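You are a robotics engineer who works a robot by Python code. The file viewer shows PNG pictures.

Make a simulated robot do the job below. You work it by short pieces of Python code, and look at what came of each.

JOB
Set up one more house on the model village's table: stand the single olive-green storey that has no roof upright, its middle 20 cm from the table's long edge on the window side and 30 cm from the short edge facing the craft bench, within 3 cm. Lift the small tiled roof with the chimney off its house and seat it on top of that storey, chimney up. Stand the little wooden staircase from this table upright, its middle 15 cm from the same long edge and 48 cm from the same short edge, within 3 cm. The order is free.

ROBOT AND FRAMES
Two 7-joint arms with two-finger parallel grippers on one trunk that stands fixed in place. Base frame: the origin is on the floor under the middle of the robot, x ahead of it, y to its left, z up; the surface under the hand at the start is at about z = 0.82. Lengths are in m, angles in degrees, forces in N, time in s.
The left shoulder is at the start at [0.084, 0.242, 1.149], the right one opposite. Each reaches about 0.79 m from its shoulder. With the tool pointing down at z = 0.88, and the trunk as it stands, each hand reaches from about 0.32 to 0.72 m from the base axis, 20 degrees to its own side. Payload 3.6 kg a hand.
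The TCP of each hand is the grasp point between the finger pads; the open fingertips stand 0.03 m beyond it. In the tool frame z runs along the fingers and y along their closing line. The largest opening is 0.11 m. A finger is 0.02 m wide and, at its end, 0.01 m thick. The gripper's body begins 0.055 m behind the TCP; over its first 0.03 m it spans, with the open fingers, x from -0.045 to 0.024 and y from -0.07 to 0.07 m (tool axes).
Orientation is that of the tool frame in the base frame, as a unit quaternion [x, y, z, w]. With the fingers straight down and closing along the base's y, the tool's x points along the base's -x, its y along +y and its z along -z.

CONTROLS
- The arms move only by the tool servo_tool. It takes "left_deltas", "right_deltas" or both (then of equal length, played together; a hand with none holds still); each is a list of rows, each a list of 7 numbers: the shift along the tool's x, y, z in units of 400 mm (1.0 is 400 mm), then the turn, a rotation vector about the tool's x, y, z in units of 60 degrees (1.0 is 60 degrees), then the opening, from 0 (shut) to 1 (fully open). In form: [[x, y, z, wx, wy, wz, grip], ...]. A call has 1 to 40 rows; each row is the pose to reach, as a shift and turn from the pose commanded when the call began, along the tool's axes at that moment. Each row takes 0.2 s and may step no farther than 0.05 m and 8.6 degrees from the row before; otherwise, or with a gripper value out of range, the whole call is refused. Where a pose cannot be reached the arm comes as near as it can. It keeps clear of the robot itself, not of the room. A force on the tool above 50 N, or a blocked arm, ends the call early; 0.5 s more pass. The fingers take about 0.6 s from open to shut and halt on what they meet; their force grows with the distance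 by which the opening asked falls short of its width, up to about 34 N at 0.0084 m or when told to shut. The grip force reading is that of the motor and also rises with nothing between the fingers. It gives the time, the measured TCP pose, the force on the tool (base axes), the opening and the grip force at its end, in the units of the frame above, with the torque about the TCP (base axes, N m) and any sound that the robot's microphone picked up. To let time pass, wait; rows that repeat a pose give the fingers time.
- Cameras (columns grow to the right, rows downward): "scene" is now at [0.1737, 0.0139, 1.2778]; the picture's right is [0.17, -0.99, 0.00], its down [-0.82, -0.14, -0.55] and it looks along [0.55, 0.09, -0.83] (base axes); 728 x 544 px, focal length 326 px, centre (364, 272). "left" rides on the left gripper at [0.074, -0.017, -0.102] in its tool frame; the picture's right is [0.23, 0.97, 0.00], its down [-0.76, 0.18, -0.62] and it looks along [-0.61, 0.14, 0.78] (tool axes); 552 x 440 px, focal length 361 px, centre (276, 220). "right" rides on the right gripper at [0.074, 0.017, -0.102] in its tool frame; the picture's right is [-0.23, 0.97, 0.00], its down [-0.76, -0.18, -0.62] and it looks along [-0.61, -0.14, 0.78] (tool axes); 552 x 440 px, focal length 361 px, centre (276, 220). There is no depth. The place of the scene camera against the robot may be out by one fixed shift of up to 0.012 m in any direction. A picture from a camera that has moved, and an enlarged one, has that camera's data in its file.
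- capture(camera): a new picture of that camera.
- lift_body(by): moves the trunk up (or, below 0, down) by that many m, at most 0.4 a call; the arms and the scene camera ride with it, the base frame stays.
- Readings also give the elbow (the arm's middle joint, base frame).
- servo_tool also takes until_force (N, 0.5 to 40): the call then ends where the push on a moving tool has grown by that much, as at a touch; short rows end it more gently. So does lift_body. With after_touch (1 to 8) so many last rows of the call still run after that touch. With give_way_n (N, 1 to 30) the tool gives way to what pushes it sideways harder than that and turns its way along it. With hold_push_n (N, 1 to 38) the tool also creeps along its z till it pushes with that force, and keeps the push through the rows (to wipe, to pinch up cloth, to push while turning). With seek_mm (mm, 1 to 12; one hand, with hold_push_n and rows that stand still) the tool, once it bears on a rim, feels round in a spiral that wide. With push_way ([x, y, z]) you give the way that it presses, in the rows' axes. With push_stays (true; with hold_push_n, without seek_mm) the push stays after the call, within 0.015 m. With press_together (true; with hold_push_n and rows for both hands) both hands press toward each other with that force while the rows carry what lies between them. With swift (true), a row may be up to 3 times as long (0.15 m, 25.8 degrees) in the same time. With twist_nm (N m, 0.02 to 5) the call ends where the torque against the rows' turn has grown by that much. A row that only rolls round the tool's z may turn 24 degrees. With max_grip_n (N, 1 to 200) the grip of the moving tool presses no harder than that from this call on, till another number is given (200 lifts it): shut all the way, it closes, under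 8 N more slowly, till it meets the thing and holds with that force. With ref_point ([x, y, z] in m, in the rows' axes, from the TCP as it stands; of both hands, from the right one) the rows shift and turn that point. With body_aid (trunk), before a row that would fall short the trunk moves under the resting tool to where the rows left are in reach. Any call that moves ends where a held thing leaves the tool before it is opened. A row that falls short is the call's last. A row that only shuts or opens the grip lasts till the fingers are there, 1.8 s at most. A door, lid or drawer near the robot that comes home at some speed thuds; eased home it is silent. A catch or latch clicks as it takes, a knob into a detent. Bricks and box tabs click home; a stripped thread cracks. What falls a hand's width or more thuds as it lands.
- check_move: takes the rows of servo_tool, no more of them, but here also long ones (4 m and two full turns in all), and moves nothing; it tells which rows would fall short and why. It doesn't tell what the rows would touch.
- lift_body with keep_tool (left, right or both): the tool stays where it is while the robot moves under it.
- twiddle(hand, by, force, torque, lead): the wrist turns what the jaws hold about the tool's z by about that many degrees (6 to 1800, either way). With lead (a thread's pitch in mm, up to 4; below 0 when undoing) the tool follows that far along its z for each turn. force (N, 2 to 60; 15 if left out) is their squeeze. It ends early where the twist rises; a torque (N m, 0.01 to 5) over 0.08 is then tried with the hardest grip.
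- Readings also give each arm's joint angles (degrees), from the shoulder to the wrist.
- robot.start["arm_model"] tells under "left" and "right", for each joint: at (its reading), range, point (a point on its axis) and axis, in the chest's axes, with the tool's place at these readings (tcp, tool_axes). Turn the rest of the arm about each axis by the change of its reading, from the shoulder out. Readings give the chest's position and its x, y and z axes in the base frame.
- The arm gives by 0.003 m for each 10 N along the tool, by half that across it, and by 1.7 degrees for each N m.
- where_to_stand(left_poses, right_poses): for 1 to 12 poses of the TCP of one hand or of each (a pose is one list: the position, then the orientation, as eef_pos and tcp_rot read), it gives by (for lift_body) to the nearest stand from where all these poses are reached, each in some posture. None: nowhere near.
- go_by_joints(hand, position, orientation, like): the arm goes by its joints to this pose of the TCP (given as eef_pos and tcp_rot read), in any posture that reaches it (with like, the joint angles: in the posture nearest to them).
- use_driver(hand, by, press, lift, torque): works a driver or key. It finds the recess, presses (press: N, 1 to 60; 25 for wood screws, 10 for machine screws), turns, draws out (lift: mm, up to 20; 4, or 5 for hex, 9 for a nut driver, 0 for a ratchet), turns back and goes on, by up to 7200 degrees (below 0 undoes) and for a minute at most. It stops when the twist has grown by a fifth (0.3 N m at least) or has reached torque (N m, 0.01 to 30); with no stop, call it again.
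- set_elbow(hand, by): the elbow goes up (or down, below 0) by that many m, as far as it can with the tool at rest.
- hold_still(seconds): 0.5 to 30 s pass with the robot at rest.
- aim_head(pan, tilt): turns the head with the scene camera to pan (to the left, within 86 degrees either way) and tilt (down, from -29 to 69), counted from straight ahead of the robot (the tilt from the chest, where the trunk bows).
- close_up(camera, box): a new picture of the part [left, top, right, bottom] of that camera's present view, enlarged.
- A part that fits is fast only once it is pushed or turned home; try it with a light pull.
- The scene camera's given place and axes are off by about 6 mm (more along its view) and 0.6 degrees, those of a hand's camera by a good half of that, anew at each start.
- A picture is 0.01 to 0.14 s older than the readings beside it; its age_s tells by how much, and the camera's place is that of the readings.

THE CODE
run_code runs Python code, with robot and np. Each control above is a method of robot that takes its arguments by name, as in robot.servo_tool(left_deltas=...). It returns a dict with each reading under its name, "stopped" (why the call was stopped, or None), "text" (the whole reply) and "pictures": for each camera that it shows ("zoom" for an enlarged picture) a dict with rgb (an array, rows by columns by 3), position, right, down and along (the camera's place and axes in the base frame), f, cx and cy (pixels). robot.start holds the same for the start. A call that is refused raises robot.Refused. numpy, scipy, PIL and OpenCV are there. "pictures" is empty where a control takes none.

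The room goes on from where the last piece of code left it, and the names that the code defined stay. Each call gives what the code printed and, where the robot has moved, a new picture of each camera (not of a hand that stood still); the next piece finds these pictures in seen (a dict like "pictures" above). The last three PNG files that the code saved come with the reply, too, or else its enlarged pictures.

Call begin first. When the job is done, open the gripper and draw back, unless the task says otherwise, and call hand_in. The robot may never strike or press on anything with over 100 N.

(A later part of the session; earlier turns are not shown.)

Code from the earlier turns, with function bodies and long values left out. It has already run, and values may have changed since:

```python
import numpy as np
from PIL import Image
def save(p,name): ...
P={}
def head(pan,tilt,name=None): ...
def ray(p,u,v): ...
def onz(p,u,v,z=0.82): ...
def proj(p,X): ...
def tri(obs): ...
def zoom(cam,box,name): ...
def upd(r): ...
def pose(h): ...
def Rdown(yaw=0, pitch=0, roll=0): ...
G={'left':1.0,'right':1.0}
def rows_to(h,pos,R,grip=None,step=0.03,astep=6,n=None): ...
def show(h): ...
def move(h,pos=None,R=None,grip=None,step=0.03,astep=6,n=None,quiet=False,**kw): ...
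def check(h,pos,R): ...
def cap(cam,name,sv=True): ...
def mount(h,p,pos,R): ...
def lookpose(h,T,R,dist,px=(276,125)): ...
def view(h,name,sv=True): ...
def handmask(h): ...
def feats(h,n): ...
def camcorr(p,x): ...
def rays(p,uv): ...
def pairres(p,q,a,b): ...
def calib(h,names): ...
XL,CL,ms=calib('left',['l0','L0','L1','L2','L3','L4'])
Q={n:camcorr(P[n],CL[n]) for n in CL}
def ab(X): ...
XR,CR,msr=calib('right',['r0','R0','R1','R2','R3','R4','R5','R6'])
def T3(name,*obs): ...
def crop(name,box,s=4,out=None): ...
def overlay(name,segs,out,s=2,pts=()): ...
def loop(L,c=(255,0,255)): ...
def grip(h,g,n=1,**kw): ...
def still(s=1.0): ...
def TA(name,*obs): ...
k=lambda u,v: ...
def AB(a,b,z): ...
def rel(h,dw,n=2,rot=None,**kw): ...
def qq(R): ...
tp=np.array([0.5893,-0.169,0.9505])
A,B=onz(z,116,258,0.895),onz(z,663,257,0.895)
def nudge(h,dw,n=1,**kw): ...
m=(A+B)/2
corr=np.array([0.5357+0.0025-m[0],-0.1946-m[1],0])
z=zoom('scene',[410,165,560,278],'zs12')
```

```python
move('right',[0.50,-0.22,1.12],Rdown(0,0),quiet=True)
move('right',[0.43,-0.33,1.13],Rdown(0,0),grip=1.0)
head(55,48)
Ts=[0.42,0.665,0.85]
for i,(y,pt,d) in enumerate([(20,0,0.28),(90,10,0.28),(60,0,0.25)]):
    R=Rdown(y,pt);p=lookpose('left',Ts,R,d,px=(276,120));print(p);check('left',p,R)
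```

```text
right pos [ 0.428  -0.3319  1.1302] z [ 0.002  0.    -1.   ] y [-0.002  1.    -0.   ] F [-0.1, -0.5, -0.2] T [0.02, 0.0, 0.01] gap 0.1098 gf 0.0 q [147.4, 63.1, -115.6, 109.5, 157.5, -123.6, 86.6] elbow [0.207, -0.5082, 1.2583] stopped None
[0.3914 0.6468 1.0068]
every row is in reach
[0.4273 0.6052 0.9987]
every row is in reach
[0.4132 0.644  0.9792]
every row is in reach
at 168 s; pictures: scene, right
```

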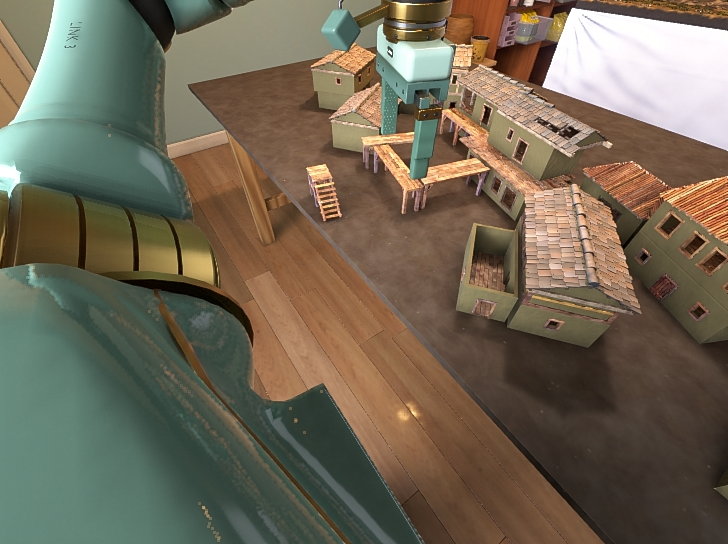

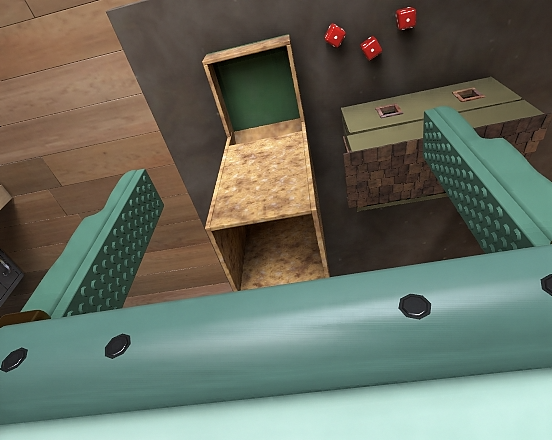

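```python
move('left',[0.35,0.64,1.02],Rdown(0,15),quiet=True)
view('left','L11',False);Q['L11']=camcorr(P['L11'],XL)
u,v=proj(Q['L11'],[0.42,0.66,0.85]);z=zoom('left',[int(u-125),max(0,int(v-100)),int(u+125),max(0,int(v-100))+200],'zL11');Q['zL11']=camcorr(z,XL)
move('left',[0.40,0.65,1.0],Rdown(40,0),quiet=True)
view('left','L12',False);Q['L12']=camcorr(P['L12'],XL)
u,v=proj(Q['L12'],[0.42,0.66,0.85]);z=zoom('left',[int(u-125),max(0,int(v-100)),int(u+125),max(0,int(v-100))+200],'zL12');Q['zL12']=camcorr(z,XL)
move('left',[0.425,0.62,1.0],Rdown(90,5))
view('left','L13',False);Q['L13']=camcorr(P['L13'],XL)
u,v=proj(Q['L13'],[0.42,0.66,0.85]);z=zoom('left',[int(u-125),max(0,int(v-100)),int(u+125),max(0,int(v-100))+200],'zL13');Q['zL13']=camcorr(z,XL)
```

```text
left pos [0.4249 0.6181 0.9996] z [ 0.0001  0.0876 -0.9962] y [-1.      0.0014  0.0001] F [-0.4, 0.4, 0.3] T [-0.03, 0.0, 0.03] gap 0.1102 gf 0.0 q [132.6, 84.0, -118.6, 80.1, 125.5, -114.6, 122.8] elbow [0.14, 0.5489, 1.1673] stopped None
at 174 s; pictures: scene, left, zL11.png, zL12.png, zL13.png
```

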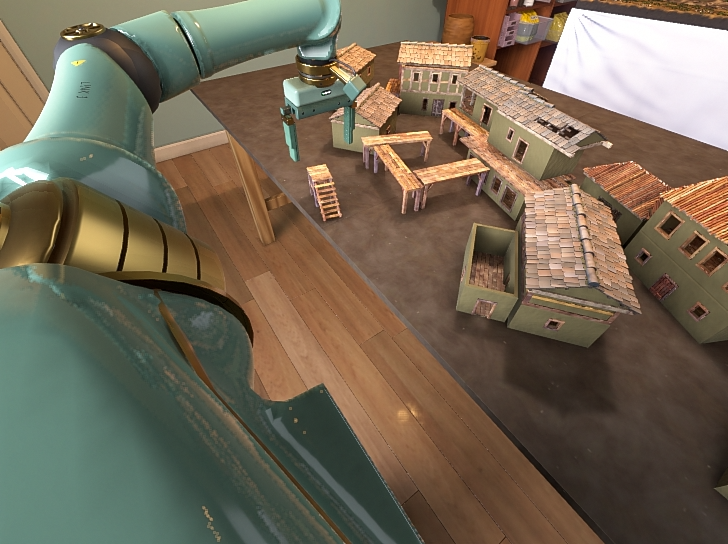

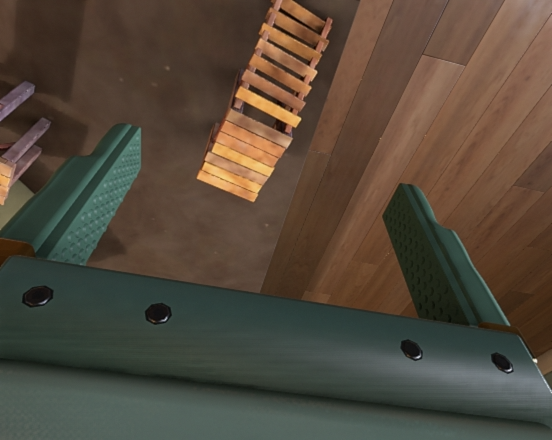

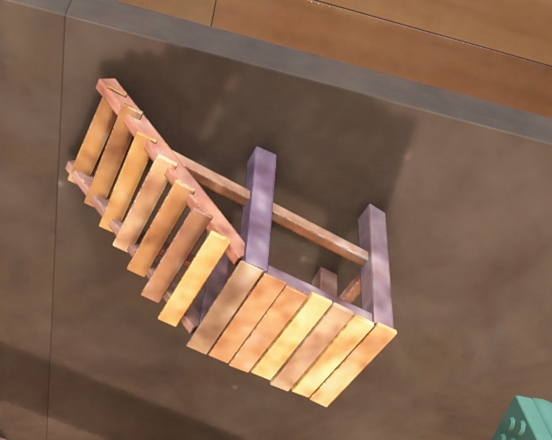

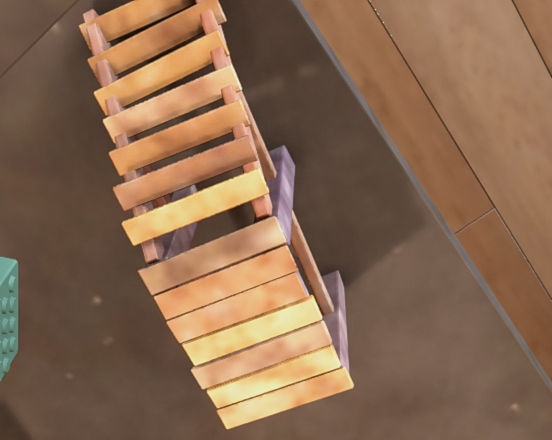

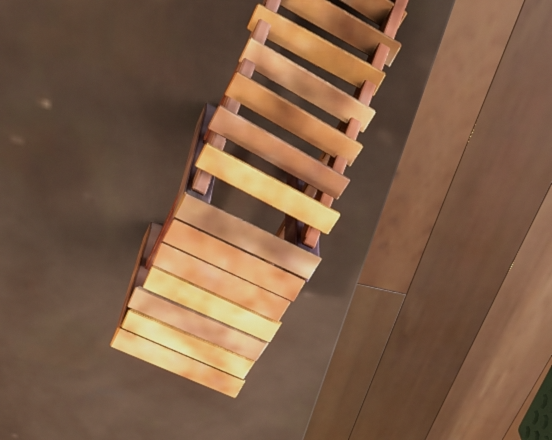

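```python
p1=T3('landing front near',('zL11',244,261),('zL12',276,216),('zL13',321,259))
p2=T3('landing front far',('zL11',187,345),('zL12',138,271),('zL13',186,193))
p3=T3('landing back near',('zL11',396,332),('zL12',353,387),('zL13',237,397))
p4=T3('landing back far',('zL11',326,406),('zL12',227,429),('zL13',111,346))
f1=T3('foot near',('zL11',100,80),('L13',331,18))
print(onz(Q['zL11'],100,79,0.822),onz(Q['zL11'],69,163,0.822),onz(Q['zL12'],88,11,0.822))
print('post feet',onz(Q['zL11'],256,147),onz(Q['zL11'],276,154),onz(Q['zL11'],369,204),onz(Q['zL11'],385,212))
for A,B in[(p1,p3),(p2,p4),(p1,p2),(p3,p4)]:
    d=B-A;print(np.linalg.norm(d),np.degrees(np.arctan2(d[1],d[0])))
print('table edge',onz(Q['zL13'],455,0),onz(Q['zL13'],303,439),onz(Q['zL11'],0,2),onz(Q['zL11'],551,143))
```

```text
landing front near [0.4082 0.6473 0.891 ] err [[-1.4, -2.0], [-0.5, 1.1], [-0.7, 1.7]]
landing front far [0.4497 0.6361 0.8912] err [[-0.6, -0.7], [-0.1, 0.2], [-0.6, 1.0]]
landing back near [0.4222 0.7044 0.8923] err [[-0.3, -0.6], [-0.2, -0.7], [-0.8, 1.2]]
landing back far [0.4653 0.6934 0.892 ] err [[0.2, -0.2], [-0.6, -0.1], [0.1, 0.4]]
foot near [0.397  0.589  0.8269] err [[-1.7, -1.4], [-0.7, 0.9]]
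[0.3997 0.589  0.822 ] [0.4356 0.5799 0.822 ] [0.4331 0.5799 0.822 ]
post feet [0.4114 0.6484 0.82  ] [0.4122 0.6563 0.82  ] [0.4231 0.6974 0.82  ] [0.4249 0.7047 0.82  ]
0.058807941622457297 76.195041405953
0.05932001418081359 74.75779003770245
0.04301135482771376 -15.009637720729339
0.0444919373382224 -14.322623870119822
table edge [0.3801 0.588  0.82  ] [0.3798 0.7831 0.82  ] [0.3837 0.5541 0.82  ] [0.3817 0.752  0.82  ]
at 174 s; pictures: none, as the robot has not moved
```

```python
ax=np.array([np.cos(np.radians(75.4)),np.sin(np.radians(75.4)),0])
mid=np.array([0.4293,0.6416,0])
gs=mid+ax*0.009
Rs=Rdown(75.4-180,0)
move('left',[0.42,0.63,1.03],Rdown(-10,0),quiet=True)
move('left',gs+[0,0,0.97],Rs,grip=0.7)
view('left','L14',False);Q['L14']=camcorr(P['L14'],XL)
overlay('L14',loop([p1,p2,p4,p3]),'ov.png')
check('left',gs+[0,0,0.892],Rs)
```

```text
left pos [0.43  0.651 0.971] z [-0.0076 -0.0033 -1.    ] y [ 0.9679 -0.2511 -0.0065] F [0.3, -0.2, -0.7] T [-0.01, 0.01, 0.02] gap 0.0769 gf 0.0 q [107.6, 80.7, -97.8, 65.2, 127.0, -110.2, -84.6] elbow [0.1614, 0.5463, 1.1595] stopped None
every row is in reach
at 182 s; pictures: scene, left, ov.png
```

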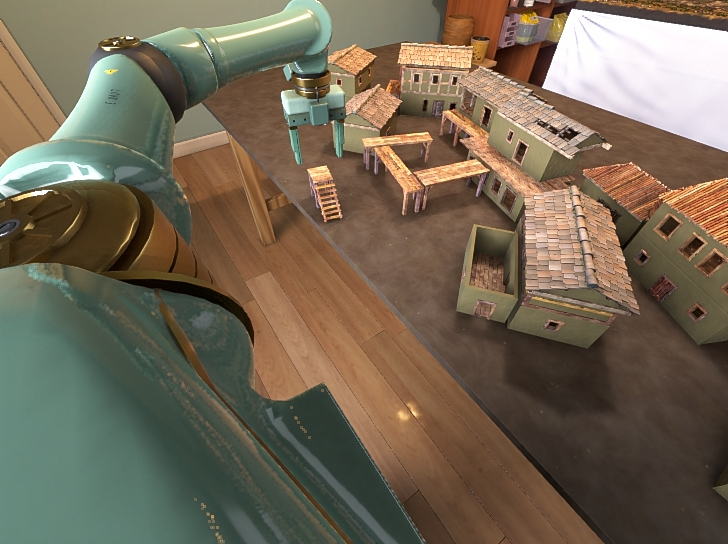

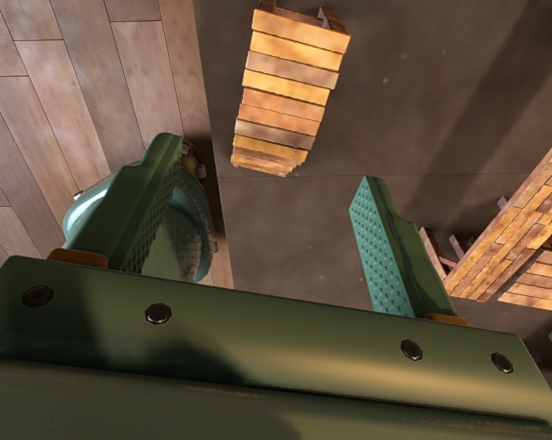

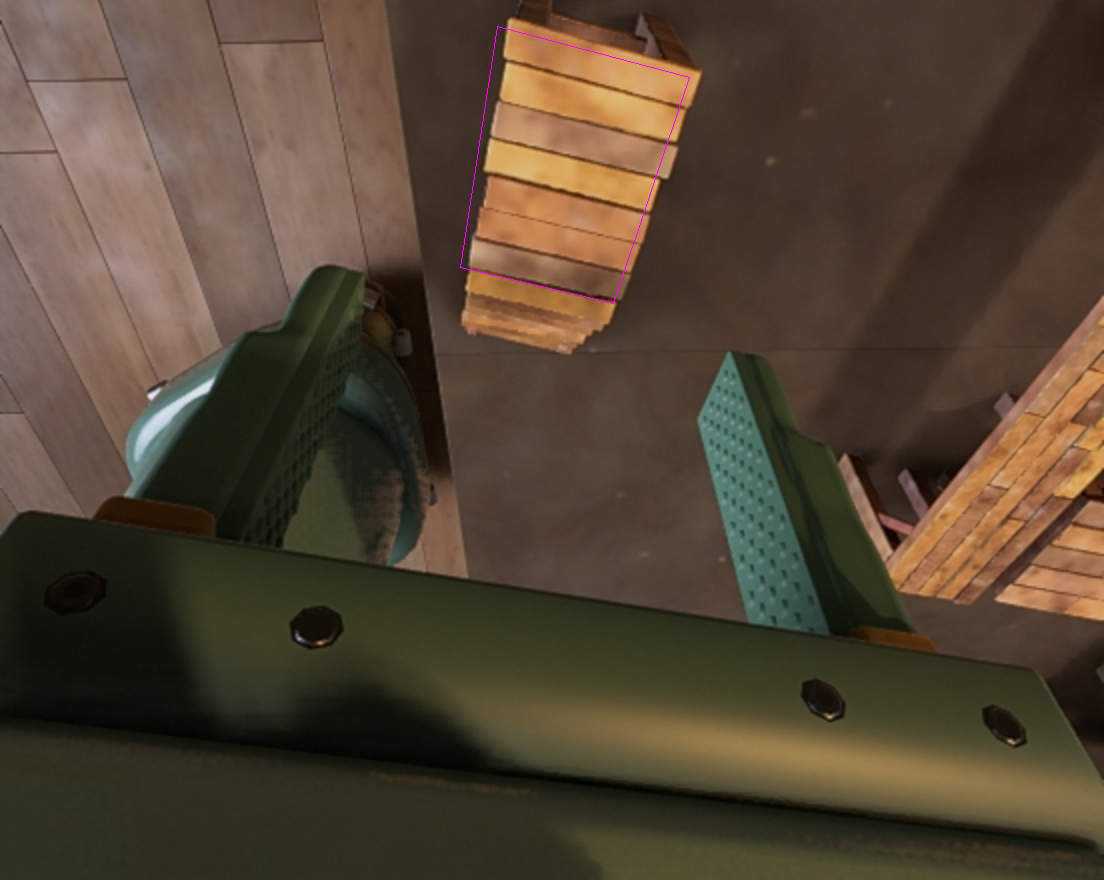

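```python
gs2=gs+[0.001,0,0]
move('left',gs2+[0,0,0.925],Rs,quiet=True)
move('left',gs2+[0,0,0.891],Rs,step=0.008,until_force=3)
upd(robot.servo_tool(left_deltas=[[0,0,0,0,0,0,g] for g in (0.6,0.52,0.46,0.42,0.38,0.345,0.345,0.345)]));G['left']=0.345;show('left')
view('left','L15',False);Q['L15']=camcorr(P['L15'],XL)
z=zoom('scene',[270,140,390,230],'zs13')
```

```text
left pos [0.4325 0.6493 0.8909] z [ 0.0032  0.0024 -1.    ] y [ 0.968  -0.2511  0.0024] F [-0.2, 0.2, 0.3] T [0.02, 0.02, -0.02] gap 0.0769 gf 0.1 q [93.6, 78.7, -98.3, 62.9, 122.7, -91.1, -93.9] elbow [0.1722, 0.5394, 1.1441] stopped None
left pos [0.4328 0.6492 0.8912] z [ 0.0016  0.0012 -1.    ] y [ 0.968  -0.2511  0.0012] F [-0.5, -0.1, 2.0] T [0.05, 0.03, 0.0] gap 0.0449 gf 28.2 q [93.5, 78.5, -98.2, 62.7, 122.7, -91.4, -93.9] elbow [0.1709, 0.5412, 1.1476] stopped None
at 187 s; pictures: scene, left, zs13.png
```

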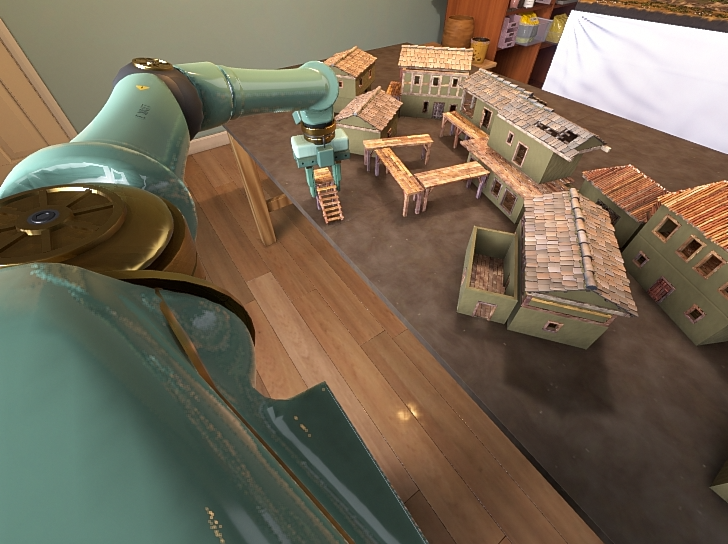

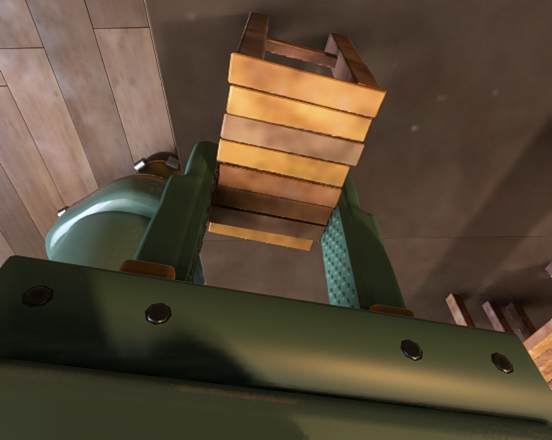

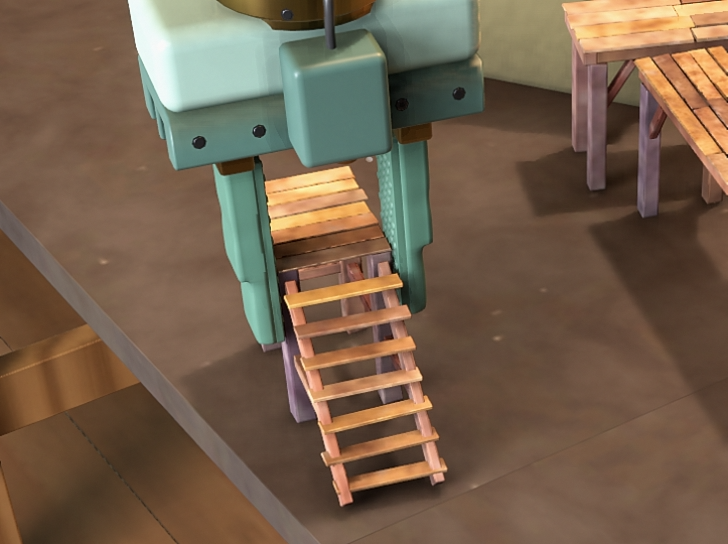

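```python
pos_g3,R_g3=pose('left')
nudge('left',[0,0,0.02],n=4)
still(1.5)
view('left','L16',False)
Image.fromarray(np.hstack([P[n]['rgb'] for n in('L15','L16')]).astype(np.uint8)).save('cmp.png')
print(robot.where_to_stand(left_poses=[[0.533,-0.029,0.891]+qq(Rdown(90,0)),[0.533,-0.029,1.05]+qq(Rdown(90,0))])['text'])
```

```text
left pos [0.433  0.6488 0.9092] z [ 0.0016  0.0012 -1.    ] y [ 0.968  -0.2511  0.0012] F [-0.4, -0.1, -0.6] T [0.02, -0.04, 0.0] gap 0.0449 gf 28.7 q [95.7, 79.6, -96.8, 64.1, 123.0, -95.4, -91.5] elbow [0.1689, 0.5436, 1.1474] stopped None
left meanF [-0.6, 0.2, -0.9] T [0.01, -0.01, 0.02] gap 0.0449
right meanF [-0.3, -1.4, 0.3] T [-0.03, -0.01, -0.02] gap 0.1098
by: -0.1
at 190 s; pictures: scene, left, cmp.png
```

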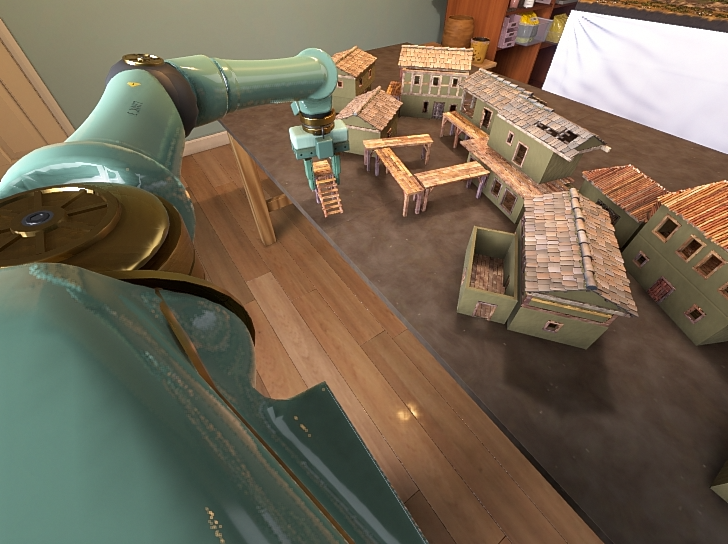

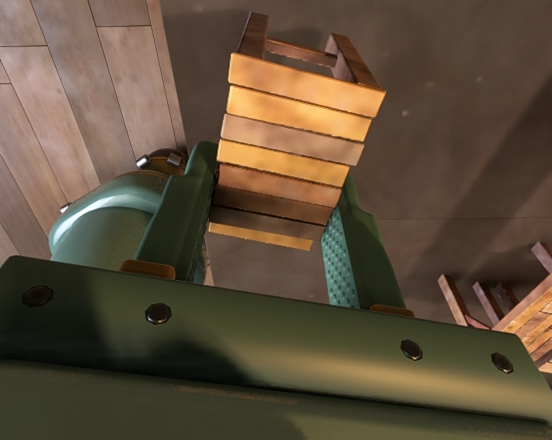

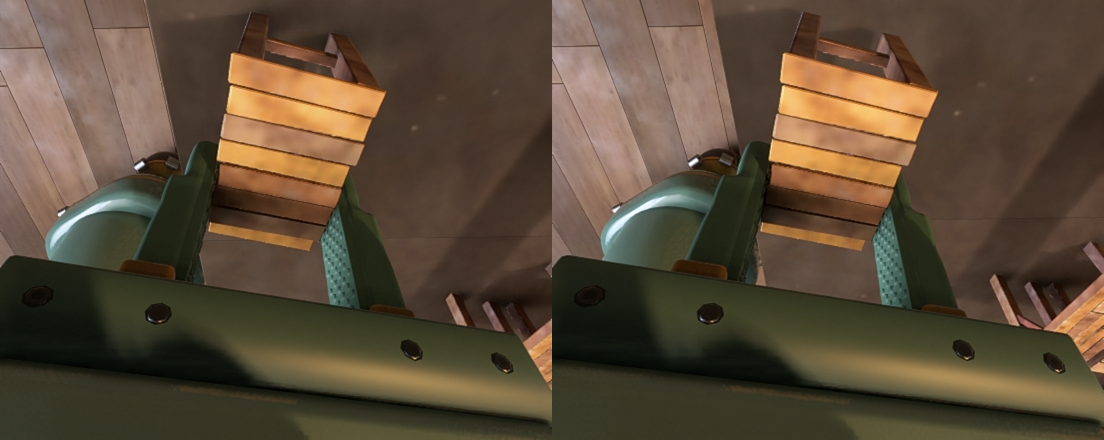

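```python
move('left',[0.43,0.63,1.0],Rs,step=0.02,quiet=True)
move('left',[0.43,0.55,1.08],Rdown(-115,0),step=0.02,quiet=True)
move('left',[0.42,0.28,1.08],Rdown(-170,0),step=0.025,astep=5)
head(5,55)
check('left',[0.46,0.03,1.06],Rdown(-240,0))
```

```text
left pos [0.4194 0.2773 1.0813] z [-0.0018 -0.0022 -1.    ] y [ 0.1695 -0.9855  0.0018] F [0.2, -0.4, -0.8] T [-0.01, -0.02, -0.02] gap 0.0449 gf 28.7 q [112.9, 61.6, -84.5, 118.4, 149.3, -127.4, -66.2] elbow [0.2484, 0.5003, 1.2054] stopped None
every row is in reach
at 197 s; pictures: scene, left
```

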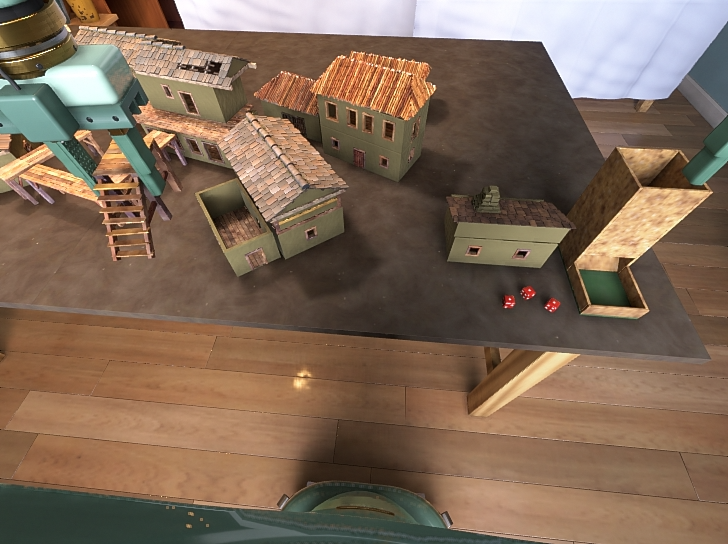

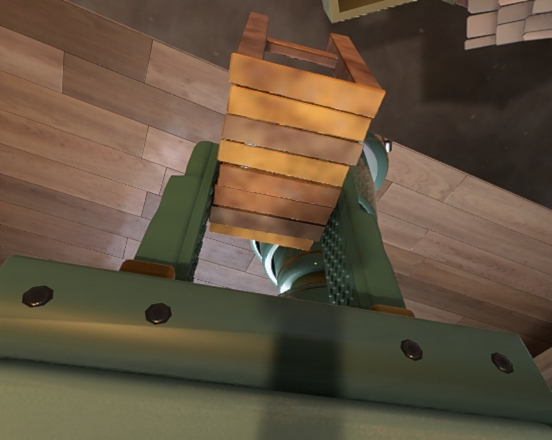

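```python
move('left',[0.46,0.03,1.07],Rdown(-240,0),step=0.025,astep=5)
ts=np.array([0.532,-0.028,0.891]);Rt=Rdown(90,0)
check('left',ts+[0,0,0.13],Rt)
```

```text
left pos [0.4597 0.0308 1.0694] z [-0.0045  0.0003 -1.    ] y [-0.8652 -0.5015  0.0037] F [-0.3, 0.0, 0.8] T [0.02, 0.0, -0.04] gap 0.0449 gf 28.6 q [104.2, 16.1, -75.6, 96.1, 144.6, -132.6, -110.0] elbow [0.3883, 0.3025, 1.1853] stopped None
every row is in reach
at 200 s; pictures: scene, left
```

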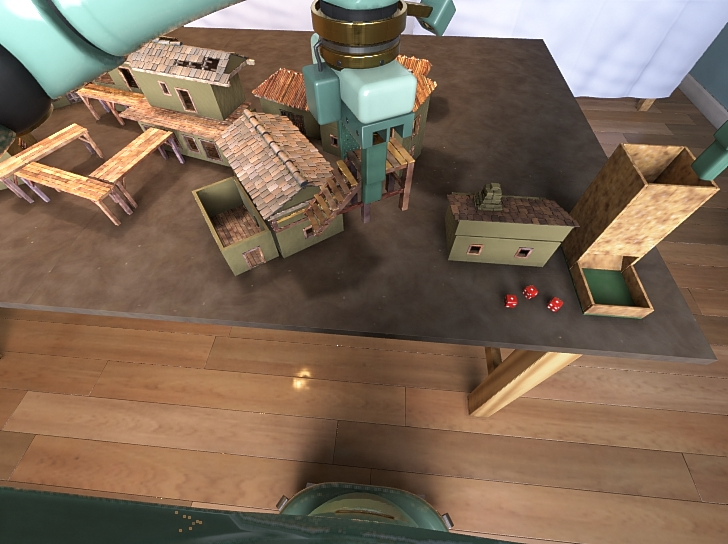

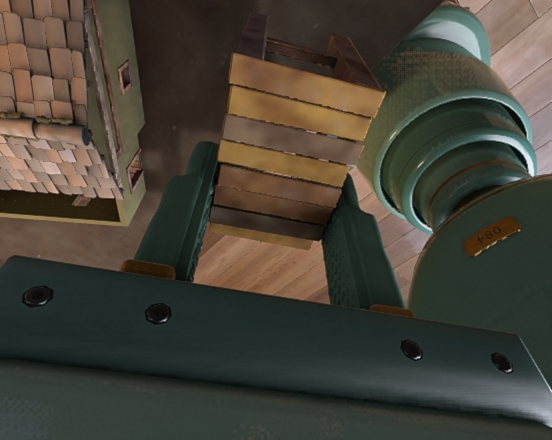

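```python
move('left',ts+[0,0,0.15],Rt,step=0.02,astep=4)
upd(robot.set_elbow(hand='left',by=0.08));show('left')
check('left',ts,Rt)
move('left',ts+[0,0,0.08],Rt,step=0.02)
```

```text
left pos [ 0.5337 -0.0285  1.0426] z [ 0.0028  0.0057 -1.    ] y [-1.     -0.0056 -0.0028] F [0.4, 0.2, 0.3] T [0.01, 0.0, -0.02] gap 0.0449 gf 28.3 q [94.5, -1.6, -64.8, 68.0, 131.6, -144.5, -146.9] elbow [0.3927, 0.2049, 1.1363] stopped None
left pos [ 0.5324 -0.0286  1.0423] z [ 0.0028  0.0028 -1.    ] y [-1.      0.0028 -0.0028] F [0.0, 0.1, -0.2] T [0.02, 0.01, 0.01] gap 0.0449 gf 28.1 q [111.5, 2.0, -91.6, 68.4, 138.3, -114.0, -166.1] elbow [0.3914, 0.2232, 1.2131] stopped None
every row is in reach
left pos [ 0.532  -0.027   0.9708] z [ 0.0028 -0.0056 -1.    ] y [-1.     -0.0057 -0.0028] F [-0.7, -0.3, 0.4] T [0.01, 0.0, -0.04] gap 0.0449 gf 28.9 q [98.3, 3.2, -86.5, 71.0, 124.3, -112.9, -165.0] elbow [0.3921, 0.2304, 1.1503] stopped None
at 205 s; pictures: scene, left
```

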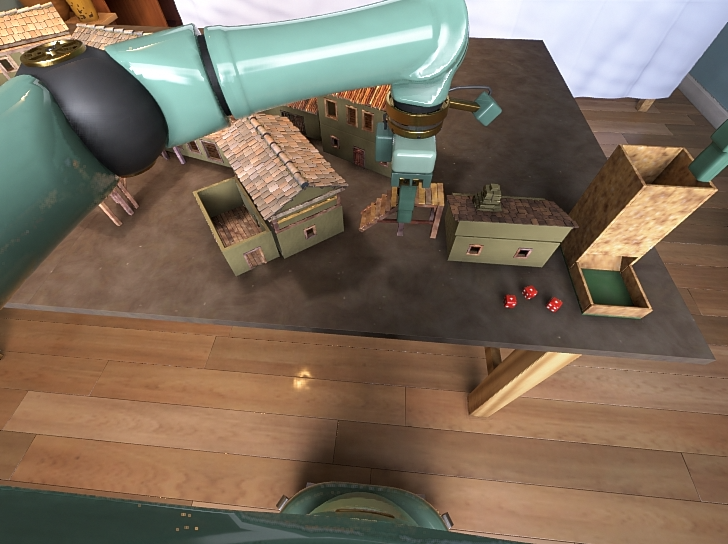

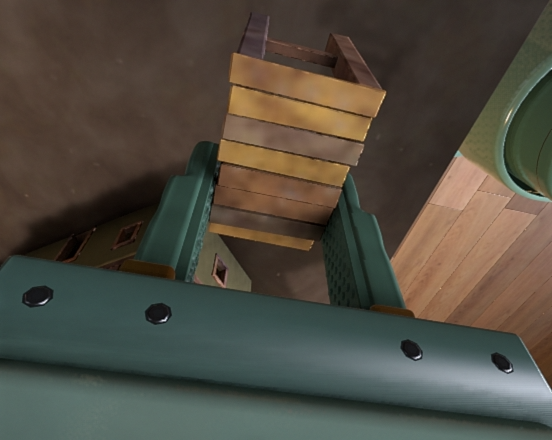

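```python
move('left',ts+[0,0,0.035],Rt,step=0.015)
move('left',ts+[0,0,0.009],Rt,step=0.01,until_force=3)
nudge('left',[0,0,-0.014],n=8,until_force=2)
z=zoom('scene',[320,170,480,290],'zs14')
```

```text
left pos [ 0.5319 -0.0283  0.9253] z [-0.0014  0.0042 -1.    ] y [-1.      0.0042  0.0014] F [0.3, 0.2, 0.5] T [-0.01, 0.01, 0.01] gap 0.0449 gf 28.9 q [93.0, 2.3, -87.2, 69.7, 117.9, -109.7, -167.6] elbow [0.3931, 0.2255, 1.1212] stopped None
left pos [ 0.5309 -0.0281  0.9016] z [-0.0014  0.0042 -1.    ] y [-1.      0.0042  0.0014] F [-0.2, -0.6, -0.5] T [0.01, -0.04, -0.01] gap 0.0449 gf 28.3 q [90.0, 2.3, -87.5, 69.1, 114.2, -107.4, -169.2] elbow [0.3895, 0.2249, 1.1046] stopped None
left pos [ 0.5303 -0.029   0.8917] z [-0.0014  0.0042 -1.    ] y [-1.      0.0042  0.0014] F [-0.2, 0.8, 0.3] T [0.0, -0.01, 0.01] gap 0.0449 gf 28.8 q [88.9, 2.0, -87.6, 68.6, 112.8, -106.7, -169.8] elbow [0.3878, 0.2245, 1.0974] stopped stopped in row 7 (left hand): the force on the tool changed by as much as was asked; the commanded pose now lies on the row's line, as far along as the tool got
at 209 s; pictures: scene, left, zs14.png
```

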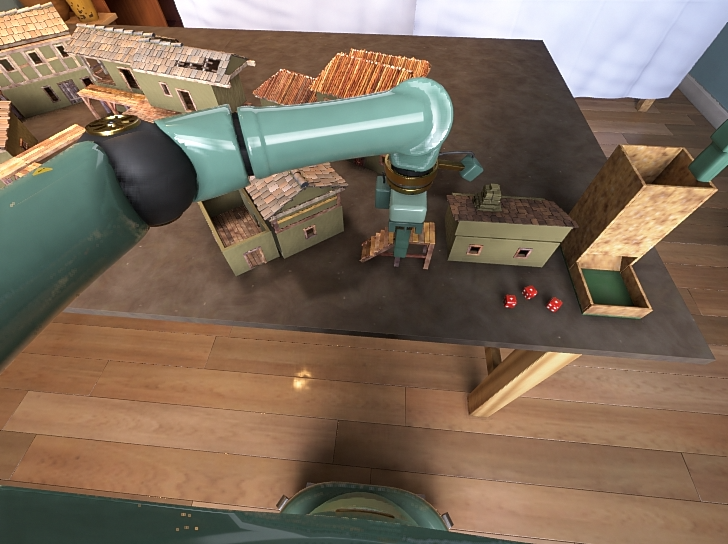

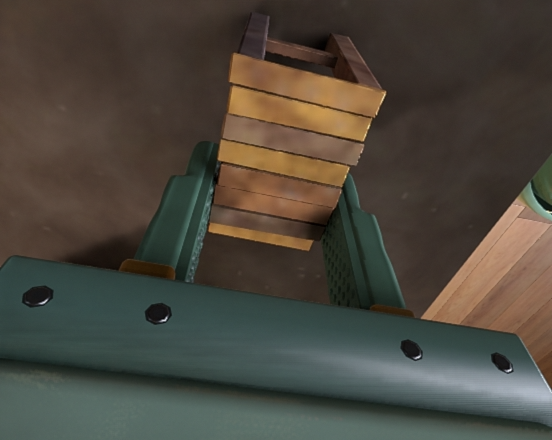

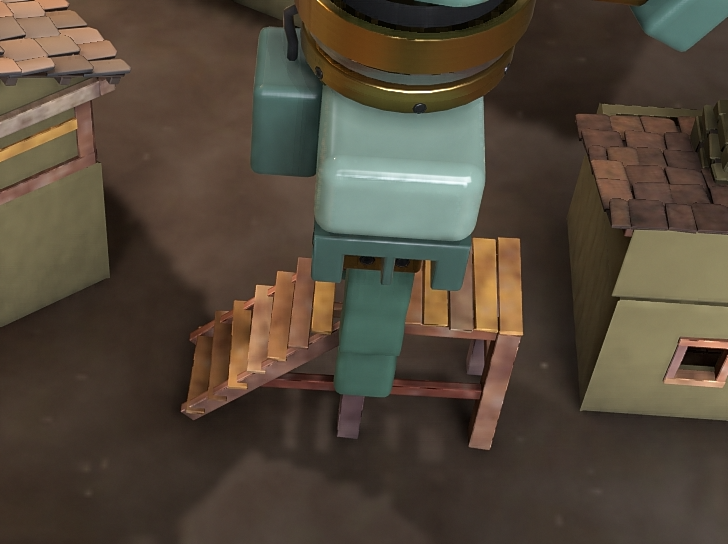

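```python
upd(robot.servo_tool(left_deltas=[[0,0,0,0,0,0,g] for g in (0.41,0.47,0.55,0.7,0.7)]));G['left']=0.7;show('left')
nudge('left',[0,0,0.06],n=5)
nudge('left',[0,0,0.09],n=4)
view('left','L17',False);Q['L17']=camcorr(P['L17'],XL)
z=zoom('scene',[320,170,480,290],'zs15');Q['zs15']=z
```

```text
left pos [ 0.5317 -0.0281  0.8918] z [-0.0014 -0.0042 -1.    ] y [-1.      0.0028  0.0014] F [-0.1, 0.4, 0.8] T [-0.01, 0.0, -0.06] gap 0.0772 gf 0.0 q [88.8, 2.2, -87.3, 68.5, 112.6, -106.4, -170.2] elbow [0.3899, 0.2298, 1.0991] stopped None
left pos [ 0.5314 -0.0279  0.9526] z [-0.0014 -0.0042 -1.    ] y [-1.      0.0028  0.0014] F [0.0, -1.1, 0.5] T [0.03, -0.03, 0.0] gap 0.0772 gf 0.0 q [95.2, 2.8, -85.6, 70.6, 121.0, -112.5, -165.8] elbow [0.3928, 0.2279, 1.1353] stopped None
left pos [ 0.531  -0.0293  1.0419] z [-0.     -0.0057 -1.    ] y [-1.      0.0028 -0.    ] F [0.2, -0.7, -0.1] T [-0.04, -0.04, -0.01] gap 0.0772 gf 0.0 q [104.3, 1.6, -81.6, 68.2, 133.8, -123.2, -160.4] elbow [0.3942, 0.2216, 1.1844] stopped None
at 213 s; pictures: scene, left, zs15.png
```

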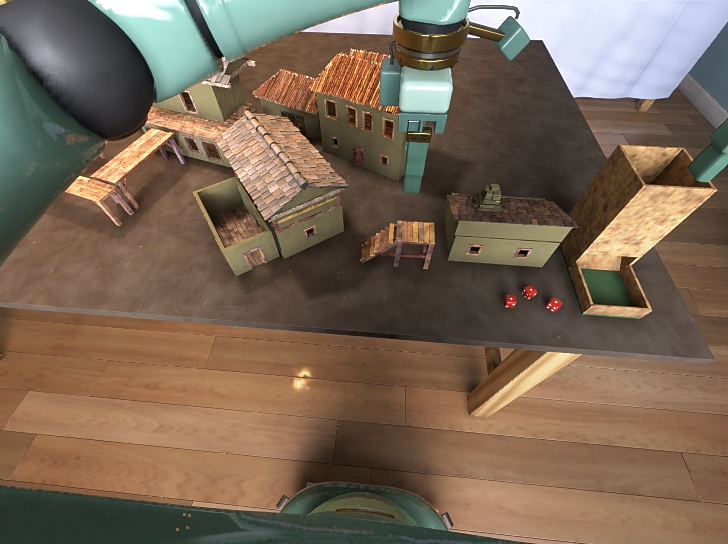

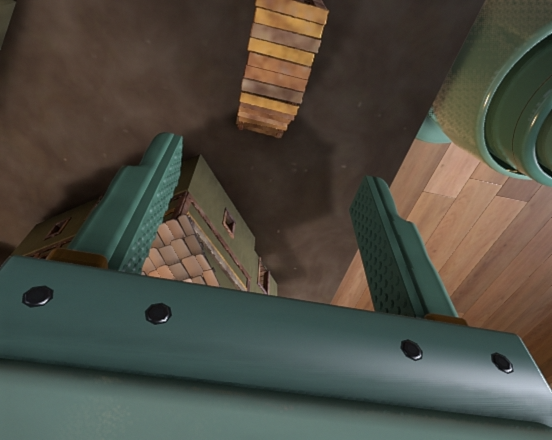

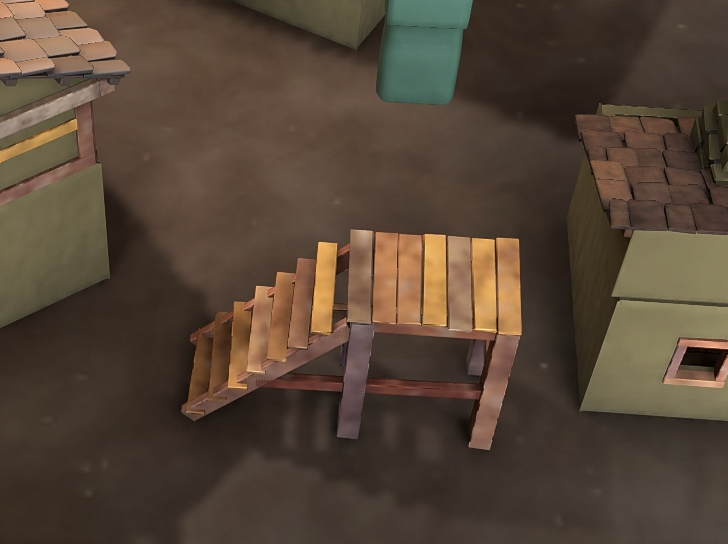

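```python
move('left',[0.46,0.06,1.12],Rdown(-225,0),grip=1.0,quiet=True)
move('left',[0.42,0.40,1.13],Rdown(-180,0),quiet=True)
move('left',[0.25,0.62,1.10],Rdown(-180,0))
check('left',[0.12,0.66,1.12],Rdown(-170,55))
```

```text
left pos [0.3675 0.4659 1.1182] z [-0.002  0.    -1.   ] y [-0.006 -1.     0.   ] F [-0.6, -1.5, 0.4] T [0.04, -0.01, 0.0] gap 0.1099 gf 0.1 q [152.6, 86.6, -117.5, 109.8, 162.8, -148.6, -94.6] elbow [0.1169, 0.5497, 1.1902] stopped None
  !! left hand out of reach, approached as far as the arm can: row 4 (row 4: joint 1, 5 at its end (1 is at the shoulder); short by 0.024 m and 0.0 degrees)
left hand would fall short: row 1, 2, 3, 4, 5, 6, 7, 8, 9, 10, 11 (row 1: joint 5 at its end (1 is at the shoulder); short by 0.024 m and 4.0 degrees; another posture of the arm reaches the last pose; with body_aid the robot looks for a place from which the rows are in reach)
at 220 s; pictures: scene, left
```

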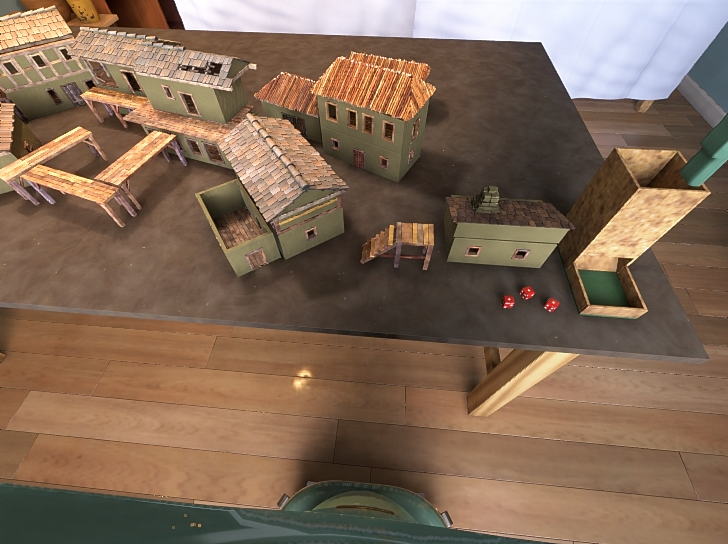

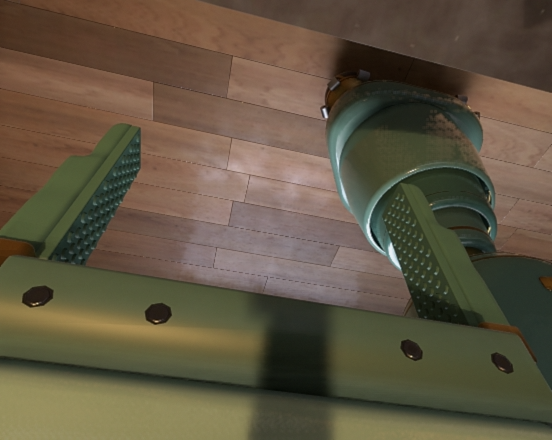

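```python
p=head(-20,55);P['f_tr']=p
q=head(35,55);P['f_tl']=q
Image.fromarray(np.vstack([np.hstack([P['tl']['rgb'],q['rgb']]),np.hstack([P['tr']['rgb'],p['rgb']])]).astype(np.uint8)).save('cmp.png')
p=head(-12,55,'fin')
z=zoom('scene',[250,150,650,450],'zfin');Q['zfin']=z
for pos,R in [([0.36,0.55,1.02],Rdown(-200,40)),([0.30,0.62,1.02],Rdown(-215,50)),([0.36,0.60,1.05],Rdown(-230,55))]:
    check('left',pos,R)
```

```text
every row is in reach
left hand would fall short: row 2, 3, 4, 5, 6, 7, 8, 9, 10, 11 (row 2: joint 1, 5 at its end (1 is at the shoulder); short by 0.018 m and 6.0 degrees; another posture of the arm reaches the last pose; with body_aid the robot looks for a place from which the rows are in reach)
left hand would fall short: row 9, 10, 11, 12, 13 (row 9: joint 3, 5, 6 at its end (1 is at the shoulder); short by 0.006 m and 3.0 degrees; another posture of the arm reaches the last pose; with body_aid the robot looks for a place from which the rows are in reach)
at 224 s; pictures: scene, cmp.png, fin.png, zfin.png
```

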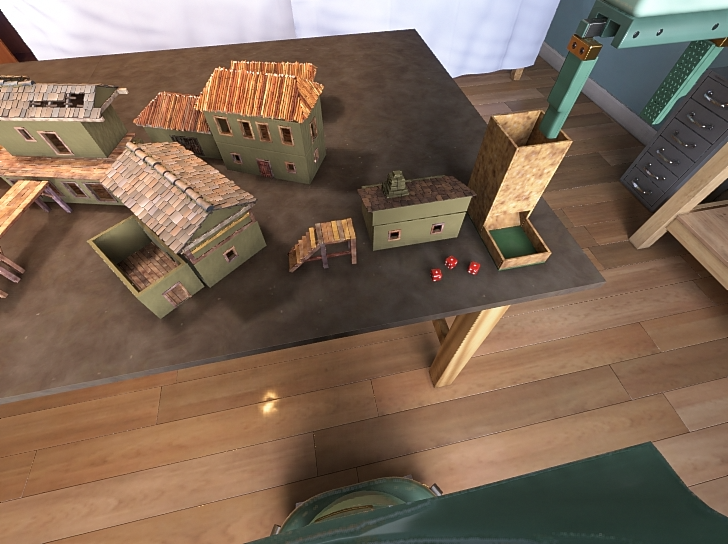

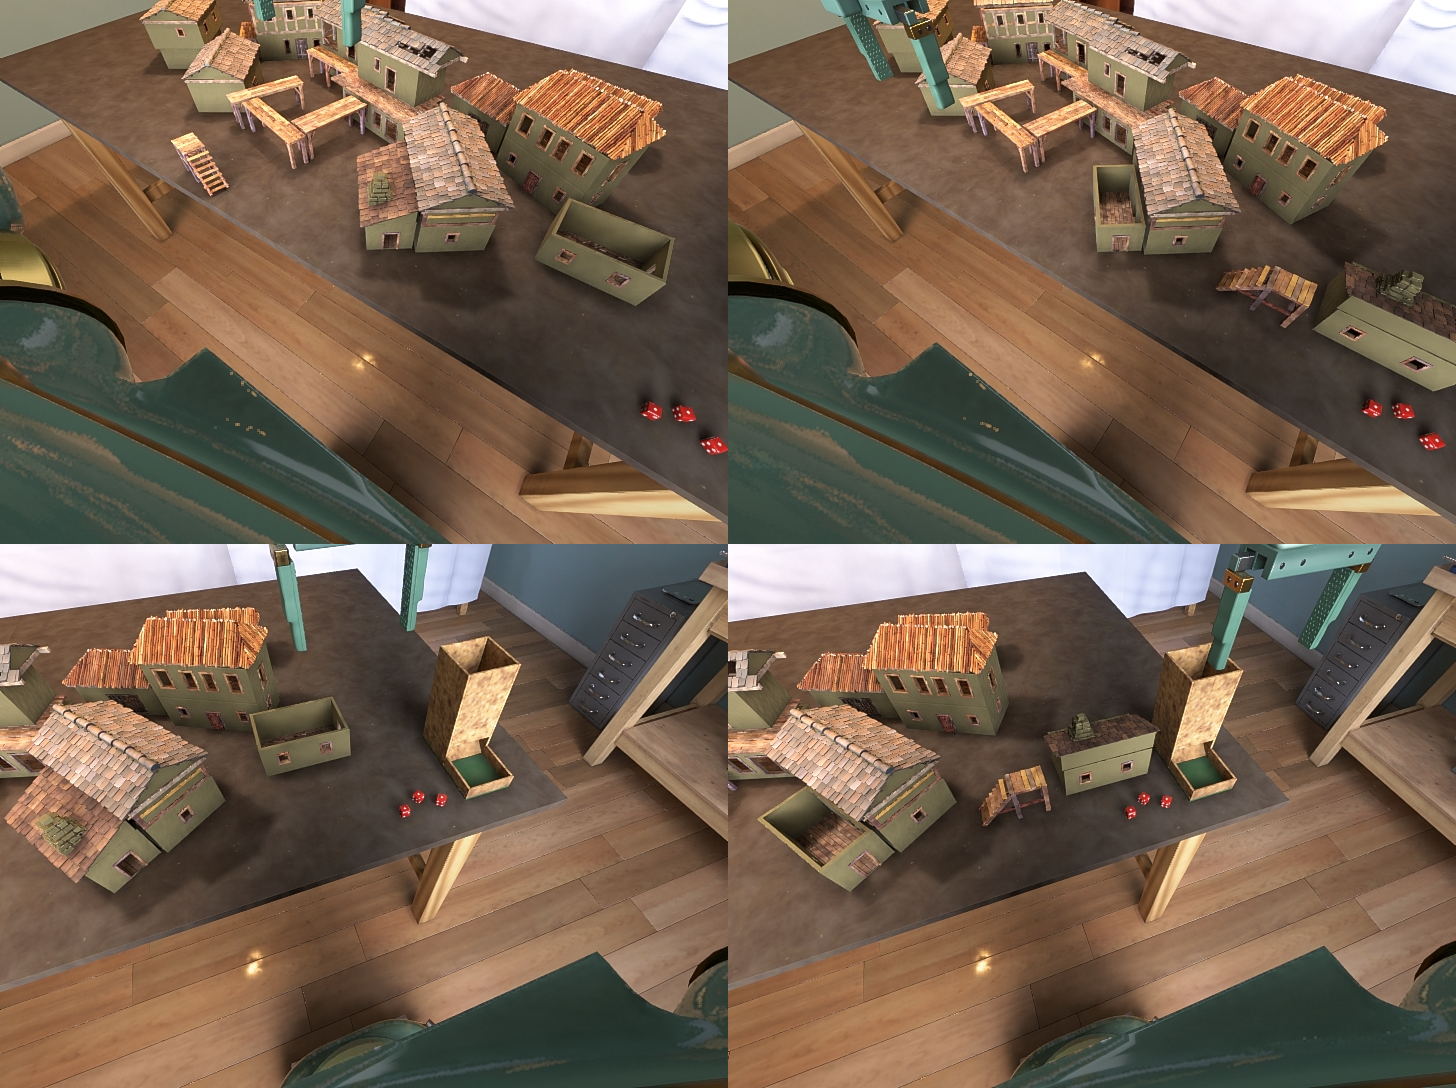

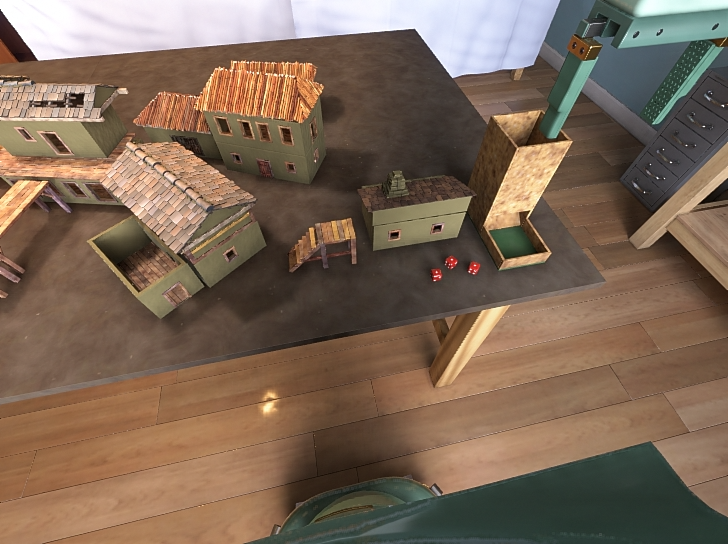

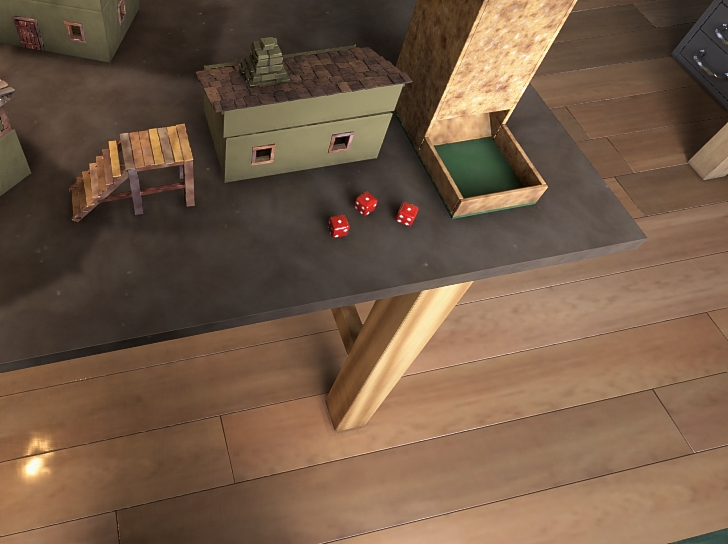

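```python
z=Q['zfin']
cor=onz(z,647,238);e=onz(z,0,363);print('corner',cor,'edge',e)
A,B=onz(z,225,182),onz(z,377,158);m=(A+B)/2+[0.052,0,0];print('storey from long edge',m[0]-(cor[0]+e[0])/2,'from short edge',m[1]-cor[1])
f=onz(z,73,221);b=onz(z,195,205);m=(f+b)/2+[0.021,0,0];print('stairs',f,b,'from long edge',m[0]-(cor[0]+e[0])/2,'from short edge',m[1]-cor[1])
move('left',[0.36,0.55,1.02],Rdown(-200,40))
view('left','back',False)
Image.fromarray(np.asarray(P['back']['rgb'])[::-1,::-1].astype(np.uint8)).save('back.png')
move('left',[0.39,0.47,1.11],Rdown(-180,0))
still(2.0)
```

```text
corner [ 0.3861 -0.4937  0.82  ] edge [0.3862 0.1155 0.82  ]
storey from long edge 0.20177315471834778 from short edge 0.29904048524793114
stairs [0.5197 0.0442 0.82  ] [ 0.5142 -0.0765  0.82  ] from long edge 0.15180135275232054 from short edge 0.47754884157834165
left pos [0.3603 0.5515 1.0228] z [-0.6074  0.2157 -0.7645] y [-0.3356 -0.942   0.0009] F [-0.8, -0.2, -0.1] T [0.03, 0.02, 0.01] gap 0.1099 gf 0.2 q [138.6, 68.9, -142.6, 85.7, 163.3, -155.3, -125.3] elbow [0.1914, 0.5263, 1.23] stopped None
left pos [0.3901 0.4706 1.1095] z [ 0.004 -0.    -1.   ] y [-0.006 -1.    -0.   ] F [0.6, -0.1, -0.7] T [-0.01, -0.02, 0.02] gap 0.1099 gf 0.1 q [155.2, 83.4, -124.6, 105.8, 154.1, -138.4, -105.1] elbow [0.128, 0.5484, 1.2044] stopped None
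left meanF [-1.6, -0.6, 0.7] T [0.01, 0.01, -0.02] gap 0.1099
right meanF [-0.3, 1.2, -0.3] T [0.03, -0.02, 0.03] gap 0.1098
at 230 s; pictures: scene, left, back.png
```

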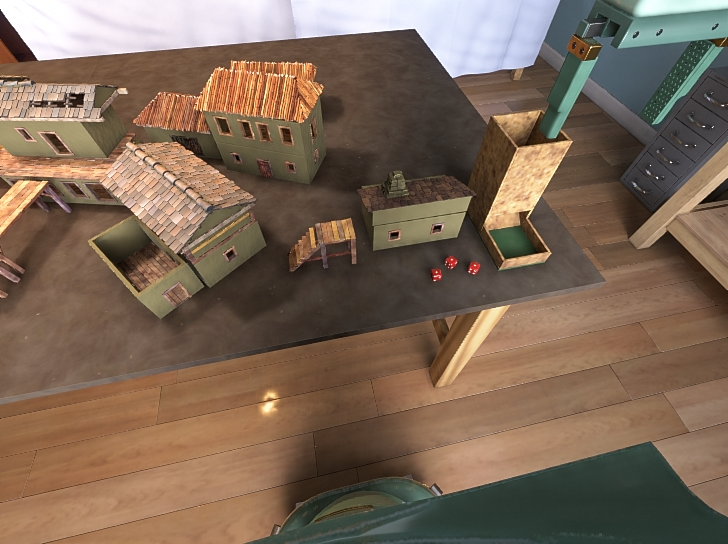

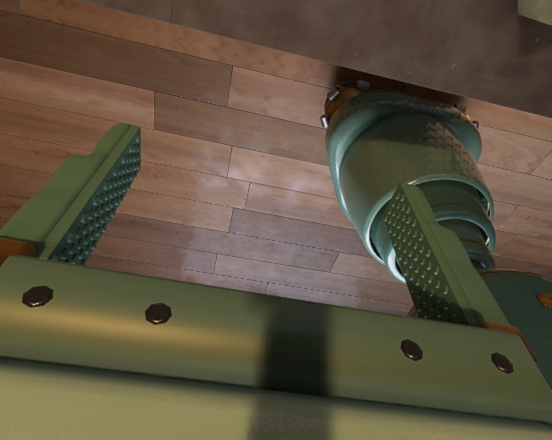

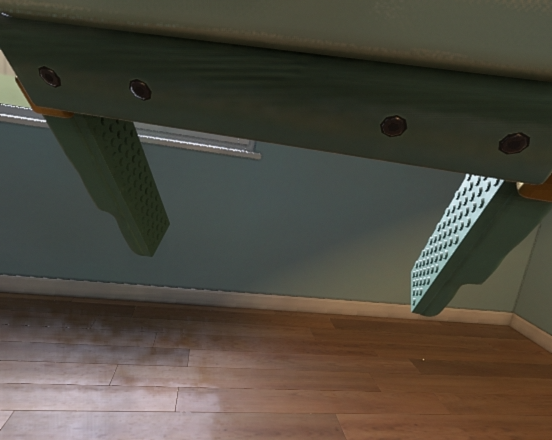

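Request:
hand_in()

```text
Handed in.
```

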